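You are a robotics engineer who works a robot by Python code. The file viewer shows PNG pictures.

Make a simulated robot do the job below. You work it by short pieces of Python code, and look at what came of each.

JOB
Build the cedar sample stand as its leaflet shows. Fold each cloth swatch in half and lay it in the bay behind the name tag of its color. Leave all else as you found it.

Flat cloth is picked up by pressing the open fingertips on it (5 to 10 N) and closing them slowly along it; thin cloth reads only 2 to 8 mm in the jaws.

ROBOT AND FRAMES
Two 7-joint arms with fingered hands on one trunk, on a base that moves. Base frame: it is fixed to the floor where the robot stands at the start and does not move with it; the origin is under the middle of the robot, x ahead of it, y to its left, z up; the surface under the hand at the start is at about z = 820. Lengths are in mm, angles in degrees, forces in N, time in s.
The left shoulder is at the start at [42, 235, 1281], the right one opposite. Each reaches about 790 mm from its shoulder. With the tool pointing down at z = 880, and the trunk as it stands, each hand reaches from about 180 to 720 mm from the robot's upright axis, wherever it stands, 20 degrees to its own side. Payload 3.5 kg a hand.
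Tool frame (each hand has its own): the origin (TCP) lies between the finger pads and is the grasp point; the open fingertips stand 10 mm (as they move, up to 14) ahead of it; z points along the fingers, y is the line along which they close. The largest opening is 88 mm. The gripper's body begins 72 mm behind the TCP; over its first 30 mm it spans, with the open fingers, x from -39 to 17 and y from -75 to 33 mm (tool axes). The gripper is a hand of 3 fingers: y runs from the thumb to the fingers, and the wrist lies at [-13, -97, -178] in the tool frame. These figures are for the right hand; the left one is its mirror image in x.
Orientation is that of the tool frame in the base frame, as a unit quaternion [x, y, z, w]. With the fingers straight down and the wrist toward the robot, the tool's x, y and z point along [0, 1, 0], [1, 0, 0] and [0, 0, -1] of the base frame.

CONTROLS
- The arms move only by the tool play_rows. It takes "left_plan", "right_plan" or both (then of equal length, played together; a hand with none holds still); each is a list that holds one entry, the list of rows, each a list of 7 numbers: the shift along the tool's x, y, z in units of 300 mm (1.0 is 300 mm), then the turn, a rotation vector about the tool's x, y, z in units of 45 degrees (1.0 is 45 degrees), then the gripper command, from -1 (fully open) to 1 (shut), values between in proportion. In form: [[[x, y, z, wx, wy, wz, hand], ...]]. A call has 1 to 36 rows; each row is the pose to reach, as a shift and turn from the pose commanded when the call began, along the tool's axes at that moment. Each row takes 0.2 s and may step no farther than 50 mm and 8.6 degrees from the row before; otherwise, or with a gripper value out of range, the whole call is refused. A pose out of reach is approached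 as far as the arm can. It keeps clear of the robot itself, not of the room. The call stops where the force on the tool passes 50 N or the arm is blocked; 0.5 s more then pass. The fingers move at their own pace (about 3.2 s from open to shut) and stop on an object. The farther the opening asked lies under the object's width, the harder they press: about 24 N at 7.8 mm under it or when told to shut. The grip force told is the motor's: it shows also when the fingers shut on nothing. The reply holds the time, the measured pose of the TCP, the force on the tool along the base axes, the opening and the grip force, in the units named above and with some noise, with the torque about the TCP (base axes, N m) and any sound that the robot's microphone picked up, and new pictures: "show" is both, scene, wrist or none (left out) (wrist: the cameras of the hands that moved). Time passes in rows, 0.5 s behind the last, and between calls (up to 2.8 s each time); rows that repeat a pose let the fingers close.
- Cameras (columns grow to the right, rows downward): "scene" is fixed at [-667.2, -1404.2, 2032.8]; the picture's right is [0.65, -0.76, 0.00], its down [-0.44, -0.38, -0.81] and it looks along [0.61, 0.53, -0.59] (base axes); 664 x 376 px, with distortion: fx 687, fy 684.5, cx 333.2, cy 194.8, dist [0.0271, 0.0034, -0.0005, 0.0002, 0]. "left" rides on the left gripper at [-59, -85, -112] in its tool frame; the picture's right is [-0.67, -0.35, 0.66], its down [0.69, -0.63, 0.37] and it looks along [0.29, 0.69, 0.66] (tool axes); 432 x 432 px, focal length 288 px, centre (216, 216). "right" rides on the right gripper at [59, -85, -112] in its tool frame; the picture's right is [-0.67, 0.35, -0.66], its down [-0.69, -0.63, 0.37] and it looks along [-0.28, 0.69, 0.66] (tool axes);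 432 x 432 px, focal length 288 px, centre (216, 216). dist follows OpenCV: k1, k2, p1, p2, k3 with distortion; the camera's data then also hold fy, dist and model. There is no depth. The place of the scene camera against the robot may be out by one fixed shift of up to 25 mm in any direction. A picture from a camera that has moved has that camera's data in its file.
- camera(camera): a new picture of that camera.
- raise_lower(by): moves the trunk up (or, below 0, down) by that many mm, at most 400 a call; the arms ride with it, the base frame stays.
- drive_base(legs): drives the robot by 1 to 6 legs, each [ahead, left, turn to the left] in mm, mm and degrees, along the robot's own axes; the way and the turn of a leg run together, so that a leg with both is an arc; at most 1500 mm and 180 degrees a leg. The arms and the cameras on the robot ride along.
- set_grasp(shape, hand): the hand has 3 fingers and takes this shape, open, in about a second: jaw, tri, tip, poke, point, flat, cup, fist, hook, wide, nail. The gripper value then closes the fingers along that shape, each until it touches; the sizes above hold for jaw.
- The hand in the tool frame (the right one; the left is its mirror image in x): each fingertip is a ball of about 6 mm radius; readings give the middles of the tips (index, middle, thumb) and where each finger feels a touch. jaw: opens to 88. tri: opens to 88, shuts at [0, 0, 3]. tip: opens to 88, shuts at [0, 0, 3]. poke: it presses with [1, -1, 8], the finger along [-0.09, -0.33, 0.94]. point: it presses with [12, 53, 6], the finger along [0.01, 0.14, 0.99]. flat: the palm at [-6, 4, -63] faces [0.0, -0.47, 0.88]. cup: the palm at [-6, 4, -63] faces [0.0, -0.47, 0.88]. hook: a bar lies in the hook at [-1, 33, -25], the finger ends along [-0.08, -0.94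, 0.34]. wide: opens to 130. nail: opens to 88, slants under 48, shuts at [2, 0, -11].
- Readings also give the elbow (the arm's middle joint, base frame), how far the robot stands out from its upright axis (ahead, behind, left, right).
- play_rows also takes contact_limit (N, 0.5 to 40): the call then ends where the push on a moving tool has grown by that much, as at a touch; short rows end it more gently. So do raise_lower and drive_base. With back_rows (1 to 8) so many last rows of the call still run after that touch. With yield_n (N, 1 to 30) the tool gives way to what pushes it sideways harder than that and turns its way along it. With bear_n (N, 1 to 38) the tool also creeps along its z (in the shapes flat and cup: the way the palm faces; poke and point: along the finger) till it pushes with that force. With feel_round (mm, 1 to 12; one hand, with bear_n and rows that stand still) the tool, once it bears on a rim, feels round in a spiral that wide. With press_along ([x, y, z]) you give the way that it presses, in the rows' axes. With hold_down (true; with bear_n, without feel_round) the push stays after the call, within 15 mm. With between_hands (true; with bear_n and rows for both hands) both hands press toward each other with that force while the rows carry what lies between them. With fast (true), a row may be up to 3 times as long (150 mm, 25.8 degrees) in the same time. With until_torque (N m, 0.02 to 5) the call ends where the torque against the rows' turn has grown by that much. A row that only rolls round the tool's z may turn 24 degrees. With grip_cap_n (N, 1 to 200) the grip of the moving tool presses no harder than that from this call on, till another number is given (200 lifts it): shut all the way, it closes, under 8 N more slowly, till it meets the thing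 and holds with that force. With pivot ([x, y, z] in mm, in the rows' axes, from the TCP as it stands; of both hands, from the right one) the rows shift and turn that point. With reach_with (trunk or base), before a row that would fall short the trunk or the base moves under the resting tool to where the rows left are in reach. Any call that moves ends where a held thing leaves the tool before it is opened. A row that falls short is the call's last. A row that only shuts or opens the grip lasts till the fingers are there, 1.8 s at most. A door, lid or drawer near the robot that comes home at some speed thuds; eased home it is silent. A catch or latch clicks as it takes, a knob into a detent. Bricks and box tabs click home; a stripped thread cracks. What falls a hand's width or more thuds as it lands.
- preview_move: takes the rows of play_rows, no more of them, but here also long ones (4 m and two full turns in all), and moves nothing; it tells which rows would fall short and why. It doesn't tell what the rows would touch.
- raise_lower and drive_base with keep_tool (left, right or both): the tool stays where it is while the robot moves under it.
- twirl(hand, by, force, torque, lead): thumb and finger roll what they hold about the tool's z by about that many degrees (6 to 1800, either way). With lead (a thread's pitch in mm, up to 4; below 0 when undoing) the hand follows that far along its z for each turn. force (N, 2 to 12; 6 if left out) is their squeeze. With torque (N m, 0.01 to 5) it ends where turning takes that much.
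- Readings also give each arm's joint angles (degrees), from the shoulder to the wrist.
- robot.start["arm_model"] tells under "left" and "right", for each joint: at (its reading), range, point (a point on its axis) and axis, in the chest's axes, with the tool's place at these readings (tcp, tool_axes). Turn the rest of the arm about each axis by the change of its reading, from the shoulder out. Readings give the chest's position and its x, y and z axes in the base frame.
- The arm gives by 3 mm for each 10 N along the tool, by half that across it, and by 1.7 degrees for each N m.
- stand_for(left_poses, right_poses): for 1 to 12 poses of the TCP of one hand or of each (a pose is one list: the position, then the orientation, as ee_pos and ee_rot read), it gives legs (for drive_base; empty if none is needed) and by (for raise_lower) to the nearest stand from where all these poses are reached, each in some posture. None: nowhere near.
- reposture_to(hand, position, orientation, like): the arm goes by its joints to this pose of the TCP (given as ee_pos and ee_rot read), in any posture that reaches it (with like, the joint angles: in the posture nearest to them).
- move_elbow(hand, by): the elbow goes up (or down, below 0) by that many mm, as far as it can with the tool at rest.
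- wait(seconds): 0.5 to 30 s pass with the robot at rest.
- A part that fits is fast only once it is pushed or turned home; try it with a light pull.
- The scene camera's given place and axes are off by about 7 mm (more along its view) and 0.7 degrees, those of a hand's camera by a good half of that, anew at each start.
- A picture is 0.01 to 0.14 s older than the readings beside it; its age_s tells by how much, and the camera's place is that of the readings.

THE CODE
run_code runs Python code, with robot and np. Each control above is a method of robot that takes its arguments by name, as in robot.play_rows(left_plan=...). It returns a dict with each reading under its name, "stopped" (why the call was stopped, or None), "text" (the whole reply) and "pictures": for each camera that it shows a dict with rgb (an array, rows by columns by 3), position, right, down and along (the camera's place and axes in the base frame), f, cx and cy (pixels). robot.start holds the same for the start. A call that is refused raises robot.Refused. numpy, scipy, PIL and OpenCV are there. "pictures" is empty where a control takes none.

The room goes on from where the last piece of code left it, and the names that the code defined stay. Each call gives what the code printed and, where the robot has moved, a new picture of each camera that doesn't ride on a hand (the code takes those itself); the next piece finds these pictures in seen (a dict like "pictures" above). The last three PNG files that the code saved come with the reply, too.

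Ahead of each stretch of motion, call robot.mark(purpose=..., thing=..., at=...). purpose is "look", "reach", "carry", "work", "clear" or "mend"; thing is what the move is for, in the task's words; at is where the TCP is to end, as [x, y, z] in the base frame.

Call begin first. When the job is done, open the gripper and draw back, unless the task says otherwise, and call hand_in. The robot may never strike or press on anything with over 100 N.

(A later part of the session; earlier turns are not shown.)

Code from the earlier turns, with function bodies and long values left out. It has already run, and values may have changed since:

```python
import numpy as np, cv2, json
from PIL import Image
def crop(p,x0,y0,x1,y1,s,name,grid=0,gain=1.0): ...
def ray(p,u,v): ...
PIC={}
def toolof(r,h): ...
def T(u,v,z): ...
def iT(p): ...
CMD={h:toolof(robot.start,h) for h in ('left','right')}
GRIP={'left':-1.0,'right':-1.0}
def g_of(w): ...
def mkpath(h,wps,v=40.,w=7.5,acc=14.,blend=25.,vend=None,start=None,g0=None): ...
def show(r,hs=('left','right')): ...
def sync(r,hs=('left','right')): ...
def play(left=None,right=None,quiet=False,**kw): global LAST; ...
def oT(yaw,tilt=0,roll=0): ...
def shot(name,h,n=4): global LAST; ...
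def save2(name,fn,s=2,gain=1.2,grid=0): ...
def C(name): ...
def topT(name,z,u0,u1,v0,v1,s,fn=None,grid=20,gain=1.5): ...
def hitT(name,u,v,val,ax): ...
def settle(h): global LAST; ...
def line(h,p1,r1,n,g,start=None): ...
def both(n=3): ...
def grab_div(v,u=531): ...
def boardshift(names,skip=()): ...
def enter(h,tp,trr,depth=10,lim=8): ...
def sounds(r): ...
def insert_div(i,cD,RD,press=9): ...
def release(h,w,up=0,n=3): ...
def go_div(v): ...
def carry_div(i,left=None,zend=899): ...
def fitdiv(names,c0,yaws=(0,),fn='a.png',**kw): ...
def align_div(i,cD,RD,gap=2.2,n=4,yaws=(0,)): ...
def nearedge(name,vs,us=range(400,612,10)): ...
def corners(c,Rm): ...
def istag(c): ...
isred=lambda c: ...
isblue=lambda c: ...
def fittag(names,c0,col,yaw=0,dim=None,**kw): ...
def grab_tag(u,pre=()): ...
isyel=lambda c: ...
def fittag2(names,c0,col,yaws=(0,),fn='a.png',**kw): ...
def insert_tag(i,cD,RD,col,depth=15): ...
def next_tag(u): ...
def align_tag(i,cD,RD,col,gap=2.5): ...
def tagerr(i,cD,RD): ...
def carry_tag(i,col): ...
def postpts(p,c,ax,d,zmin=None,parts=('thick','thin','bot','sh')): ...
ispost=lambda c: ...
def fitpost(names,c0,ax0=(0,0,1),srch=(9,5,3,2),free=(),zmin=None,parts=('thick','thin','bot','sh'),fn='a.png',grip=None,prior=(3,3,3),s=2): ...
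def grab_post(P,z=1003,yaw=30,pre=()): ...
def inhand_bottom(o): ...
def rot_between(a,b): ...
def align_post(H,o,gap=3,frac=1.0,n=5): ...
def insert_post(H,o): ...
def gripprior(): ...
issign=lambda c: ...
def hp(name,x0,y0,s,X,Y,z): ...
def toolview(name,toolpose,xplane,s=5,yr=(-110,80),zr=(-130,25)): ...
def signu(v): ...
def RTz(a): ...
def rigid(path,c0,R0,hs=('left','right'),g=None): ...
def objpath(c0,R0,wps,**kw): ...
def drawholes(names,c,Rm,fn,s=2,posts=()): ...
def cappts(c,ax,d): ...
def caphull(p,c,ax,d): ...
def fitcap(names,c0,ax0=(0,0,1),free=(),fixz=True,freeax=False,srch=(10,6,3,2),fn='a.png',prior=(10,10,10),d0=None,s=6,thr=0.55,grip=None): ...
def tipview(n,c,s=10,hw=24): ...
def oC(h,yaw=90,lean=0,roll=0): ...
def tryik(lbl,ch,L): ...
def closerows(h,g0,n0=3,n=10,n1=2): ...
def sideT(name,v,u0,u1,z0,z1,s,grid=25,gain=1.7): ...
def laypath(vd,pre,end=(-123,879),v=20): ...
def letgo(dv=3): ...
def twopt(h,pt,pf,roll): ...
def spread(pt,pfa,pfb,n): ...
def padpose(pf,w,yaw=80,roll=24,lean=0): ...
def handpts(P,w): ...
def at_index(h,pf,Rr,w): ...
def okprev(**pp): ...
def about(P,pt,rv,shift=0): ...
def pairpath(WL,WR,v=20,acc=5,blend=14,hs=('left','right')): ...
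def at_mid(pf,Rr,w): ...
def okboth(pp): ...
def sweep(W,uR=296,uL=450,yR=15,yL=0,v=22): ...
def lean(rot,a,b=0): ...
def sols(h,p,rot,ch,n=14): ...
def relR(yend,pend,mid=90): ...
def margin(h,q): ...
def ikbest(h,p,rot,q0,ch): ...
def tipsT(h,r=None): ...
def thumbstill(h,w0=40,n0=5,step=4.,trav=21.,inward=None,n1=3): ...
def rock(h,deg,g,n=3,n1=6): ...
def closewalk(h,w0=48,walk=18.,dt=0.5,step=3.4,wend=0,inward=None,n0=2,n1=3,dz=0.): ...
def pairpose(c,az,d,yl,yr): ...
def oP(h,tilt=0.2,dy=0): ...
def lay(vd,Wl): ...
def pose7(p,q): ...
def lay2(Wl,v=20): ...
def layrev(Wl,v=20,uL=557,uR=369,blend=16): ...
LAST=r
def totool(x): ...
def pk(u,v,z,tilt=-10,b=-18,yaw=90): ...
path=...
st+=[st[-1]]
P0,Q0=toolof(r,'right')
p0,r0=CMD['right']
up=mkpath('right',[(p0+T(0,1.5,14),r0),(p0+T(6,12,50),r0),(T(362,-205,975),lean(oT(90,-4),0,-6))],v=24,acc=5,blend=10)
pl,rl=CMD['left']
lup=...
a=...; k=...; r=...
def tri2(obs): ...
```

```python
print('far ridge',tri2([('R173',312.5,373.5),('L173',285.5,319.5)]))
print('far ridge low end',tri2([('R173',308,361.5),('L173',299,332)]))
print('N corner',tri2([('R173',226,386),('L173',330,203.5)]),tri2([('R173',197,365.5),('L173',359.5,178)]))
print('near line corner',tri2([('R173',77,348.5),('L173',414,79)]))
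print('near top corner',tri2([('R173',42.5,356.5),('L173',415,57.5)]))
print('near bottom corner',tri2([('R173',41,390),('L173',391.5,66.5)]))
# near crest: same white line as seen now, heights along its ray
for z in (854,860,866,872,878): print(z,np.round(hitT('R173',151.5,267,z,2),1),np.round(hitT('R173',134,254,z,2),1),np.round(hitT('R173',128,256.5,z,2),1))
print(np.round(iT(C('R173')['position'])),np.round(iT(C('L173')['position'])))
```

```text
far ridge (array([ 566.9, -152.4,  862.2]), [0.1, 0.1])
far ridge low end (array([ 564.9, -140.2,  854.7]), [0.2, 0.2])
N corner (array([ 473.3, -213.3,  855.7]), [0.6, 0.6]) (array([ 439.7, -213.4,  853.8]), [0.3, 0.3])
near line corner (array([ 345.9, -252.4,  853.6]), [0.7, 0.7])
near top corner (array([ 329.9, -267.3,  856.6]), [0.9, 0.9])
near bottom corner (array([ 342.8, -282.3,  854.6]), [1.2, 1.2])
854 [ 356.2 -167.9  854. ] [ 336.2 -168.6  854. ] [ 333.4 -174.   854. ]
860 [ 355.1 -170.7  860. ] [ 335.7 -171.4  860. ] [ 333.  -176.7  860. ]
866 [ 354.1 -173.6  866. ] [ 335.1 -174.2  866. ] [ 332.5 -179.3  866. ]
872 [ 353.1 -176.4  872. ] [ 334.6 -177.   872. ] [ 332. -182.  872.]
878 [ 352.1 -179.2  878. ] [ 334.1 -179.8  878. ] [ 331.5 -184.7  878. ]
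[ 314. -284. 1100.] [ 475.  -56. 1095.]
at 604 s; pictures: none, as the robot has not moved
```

```python
cands=[((345,-300,1090),55),((360,-300,1090),60),((370,-280,1100),70)]
for pr,yw in cands:
    up=mkpath('right',[(T(*pr),oT(yw,0),-1.0)],v=30,acc=7,blend=15)
    lup=mkpath('left',[(T(420,40,1085),oT(-55,0),-1.0)],v=34,acc=7,blend=15)
    ok=okboth(dict(left=lup,right=up)); print(pr,yw,len(up),len(lup),ok)
    if ok: break
if ok:
    robot.mark(purpose='clear',thing='sample stand',at=[float(x) for x in up[-1][0]])
    r=play(left=lup,right=up)
    r=robot.set_grasp(shape='jaw',hand='right'); LAST=r; show(r)
    k=both(3); print(k)
    shot('S203','scene',6)
    save2(k[0],'a.png',2,1.3); save2(k[1],'b.png',2,1.3); crop(PIC['S203'],200,80,500,340,4,'c.png',0,1.2)
```

```text
(345, -300, 1090) 55 9 11 True
t 607.0 stopped: None
  left T [ 419.5   40.2 1084. ] yaw -55.18 zax [ 0.006 -0.004 -1.   ] F [0.8 0.9 1.2] Tq [ 0.12 -0.04 -0.23] w 86.7 gf 0.0 q [ 77.  82. -36. 133. 125. -82.  42.]
  right T [ 345.  -300.7 1088.9] yaw 55.00 zax [-0.003 -0.003 -1.   ] F [-0.7 -0.9  0.2] Tq [ 0.19  0.17 -0.01] w 0.0 gf 0.1 q [ 46.  99.  -0. 143. 138. -77.  36.]
   left joints allow a turn about the tool's z of [60.0, -140.0]
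   right joints allow a turn about the tool's z of [0.0, -50.0]
t 607.9 stopped: None
  left T [ 419.6   40.2 1083.9] yaw -55.18 zax [ 0.005 -0.002 -1.   ] F [0.9 0.9 1.3] Tq [ 0.13 -0.01 -0.23] w 86.7 gf 0.0 q [ 77.  82. -36. 133. 125. -82.  42.]
  right T [ 345.1 -300.7 1088.9] yaw 55.00 zax [-0.003 -0.003 -1.   ] F [-0.7 -0.9  0.2] Tq [ 0.2   0.17 -0.01] w 81.0 gf 0.2 q [ 46.  99.  -0. 143. 138. -77.  36.]
['R174', 'L174']
at 608 s; pictures: scene, a.png, b.png, c.png
```

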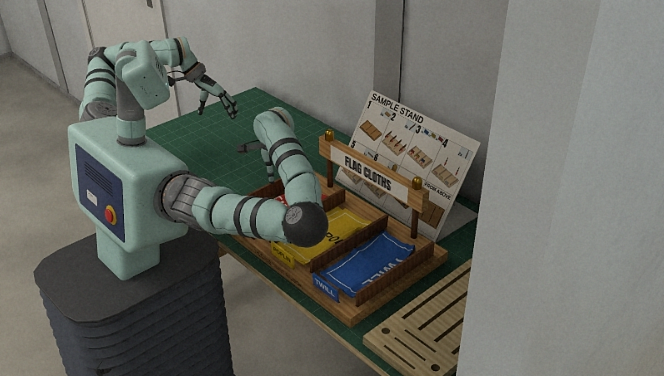

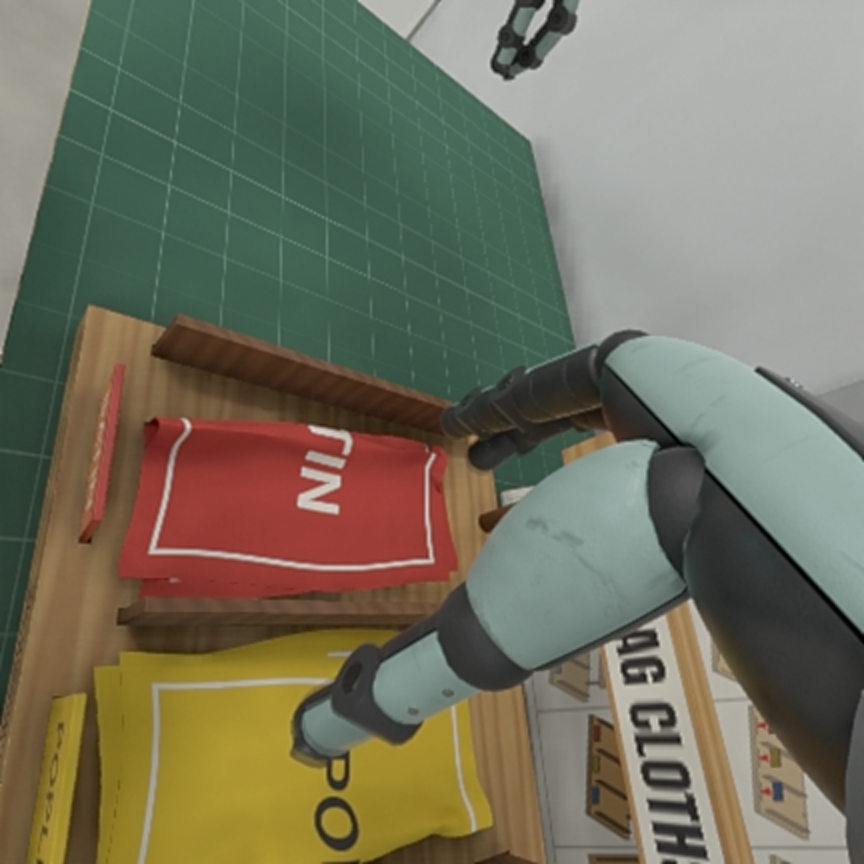

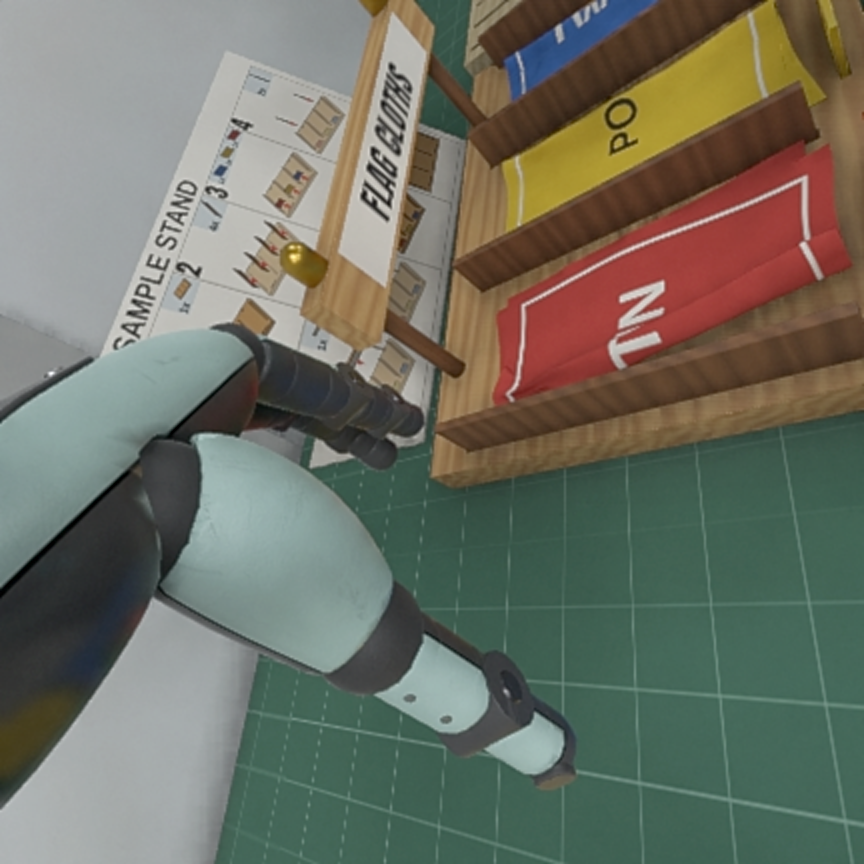

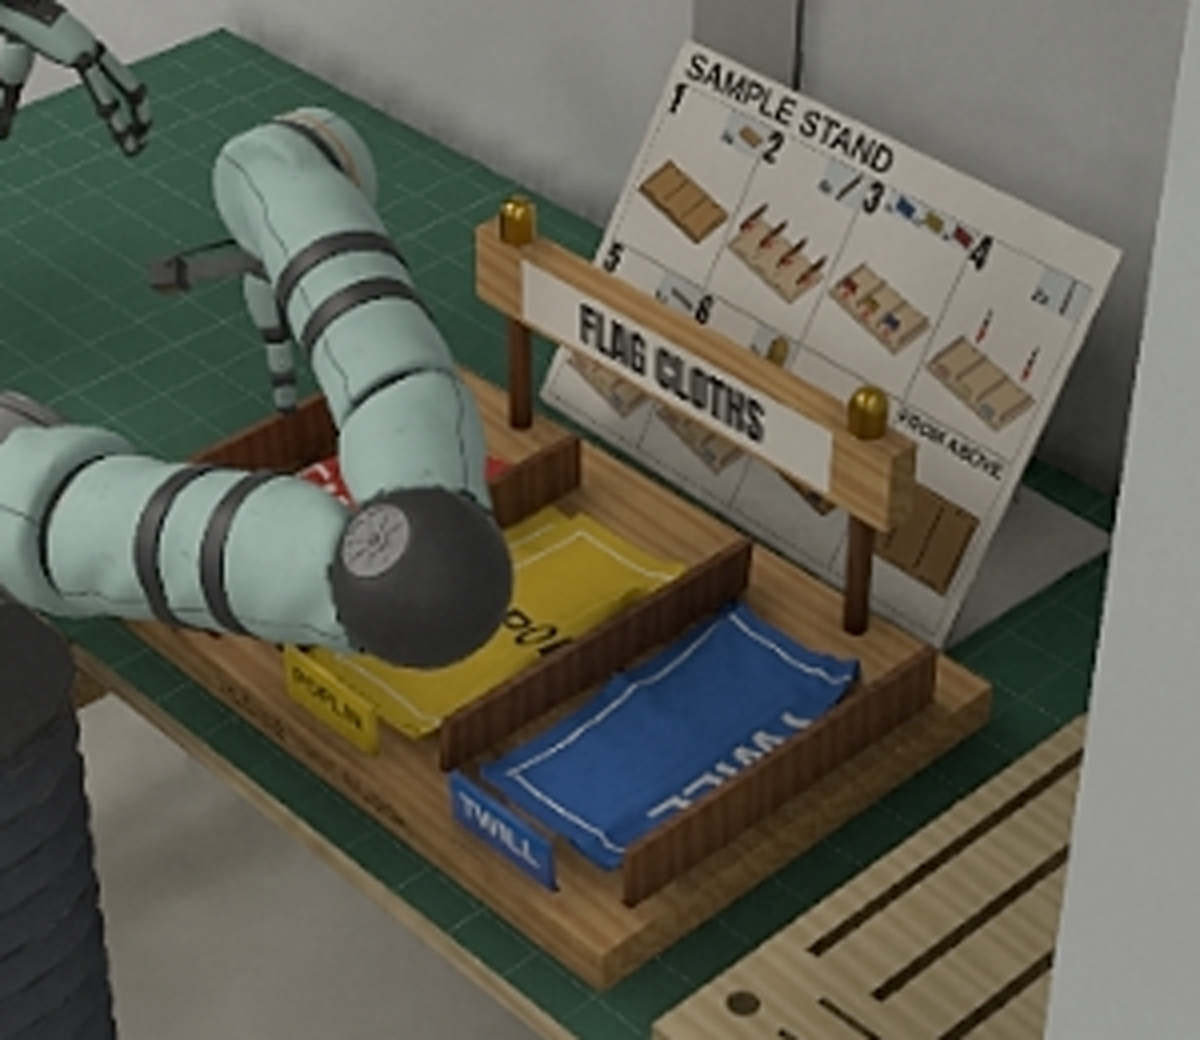

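```python
s0=robot.start['pictures']['scene']['rgb']; s1=PIC['S203']['rgb']
Image.fromarray(np.vstack([cv2.resize(s0,None,fx=2,fy=2,interpolation=cv2.INTER_CUBIC),cv2.resize(s1,None,fx=2,fy=2,interpolation=cv2.INTER_CUBIC)])).save('a.png')
a=topT('R174',854,280,660,-480,-90,2.2); b=topT('S203',854,280,660,-660,-270,2.2)
Image.fromarray(np.hstack([np.asarray(a),np.asarray(b)])).save('b.png')
print(LAST['left_gripper_width'],LAST['right_gripper_width'],iT(LAST['right_elbow']),iT(LAST['left_elbow']))
```

```text
86.7 81.0 [ 172.8 -635.7 1197. ] [ 267.4  382.3 1180. ]
at 608 s; pictures: a.png, b.png
```

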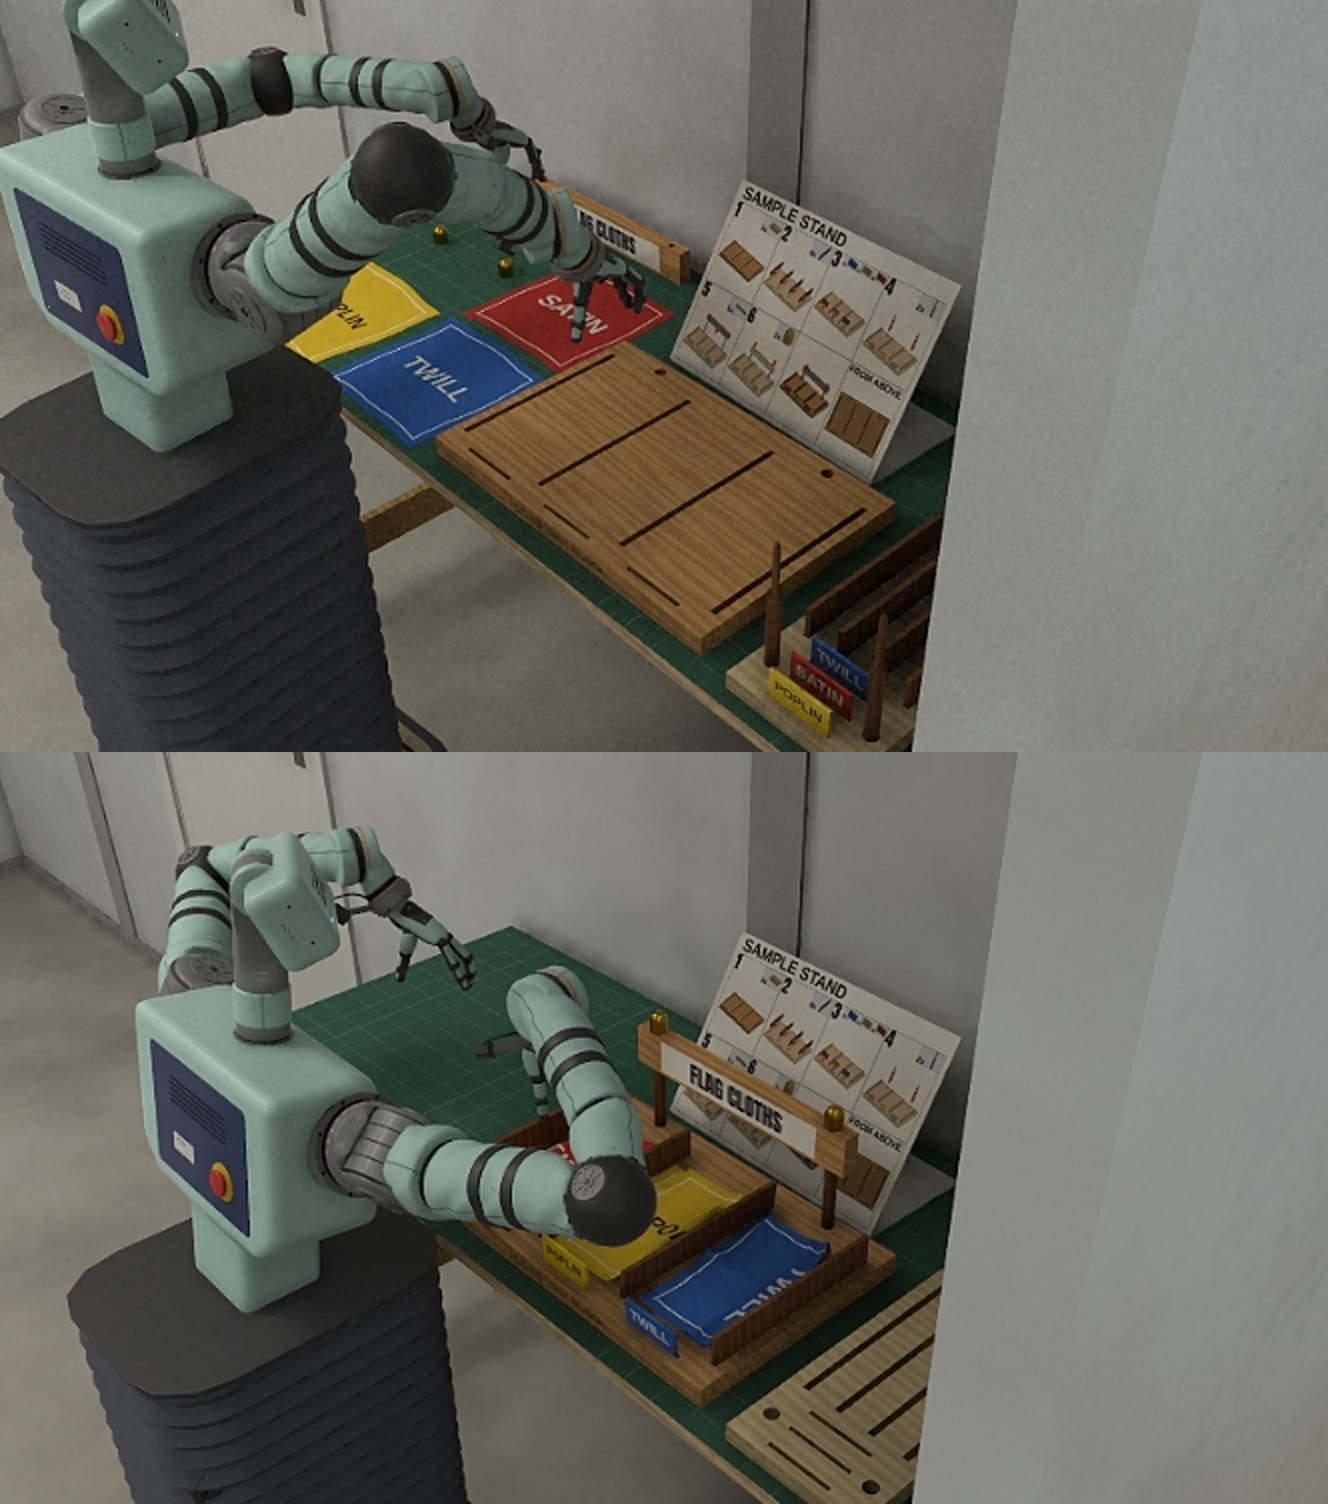

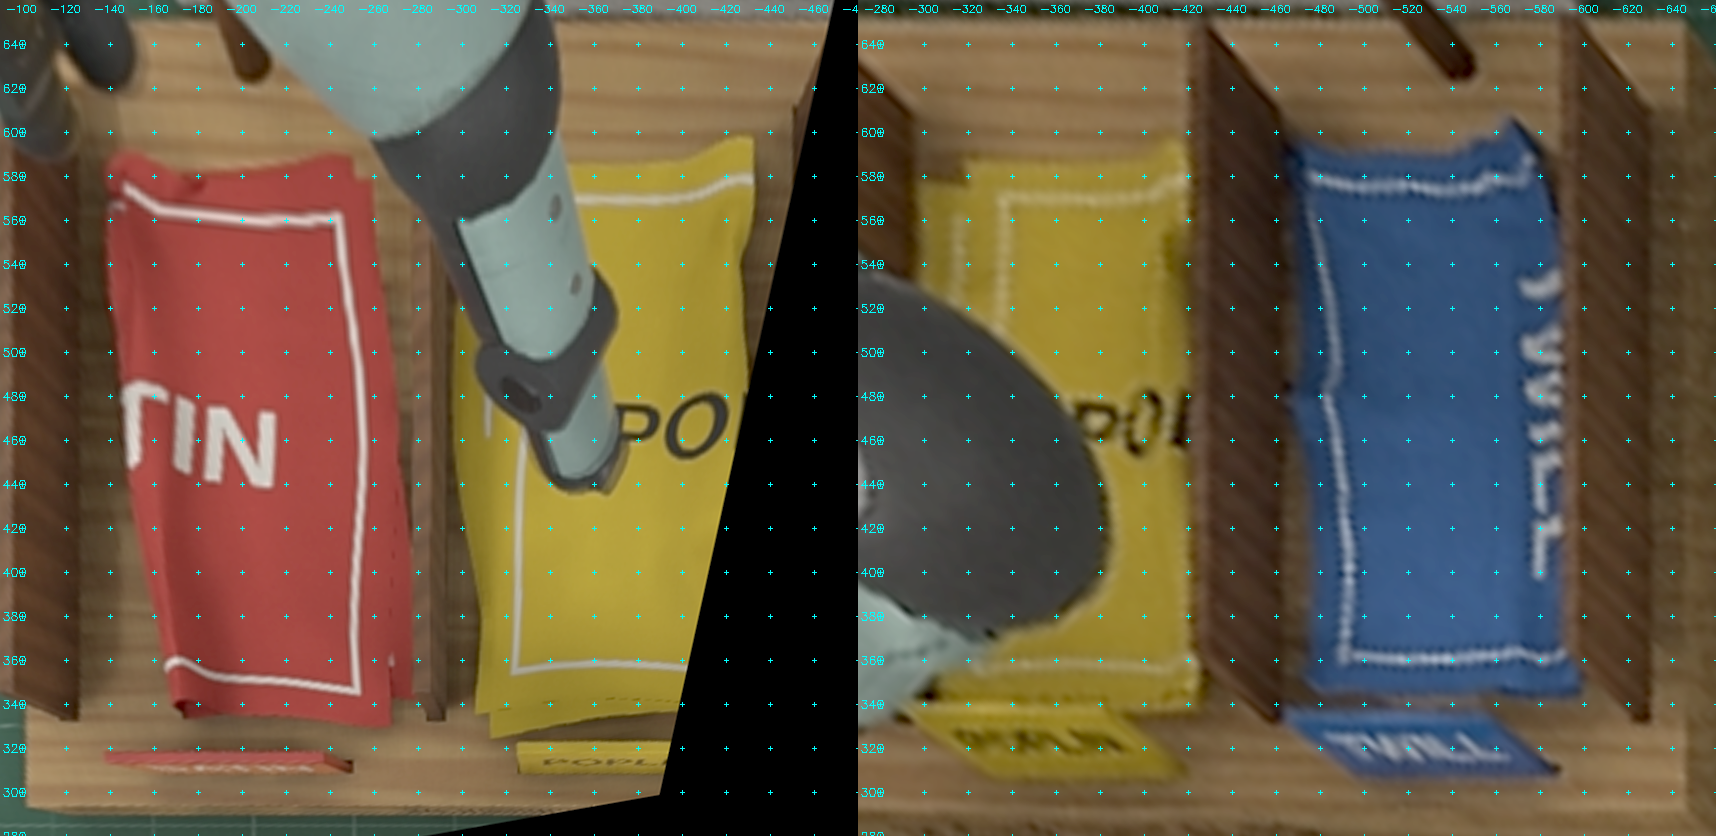

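Request:
hand_in()

```text
Handed in.
```

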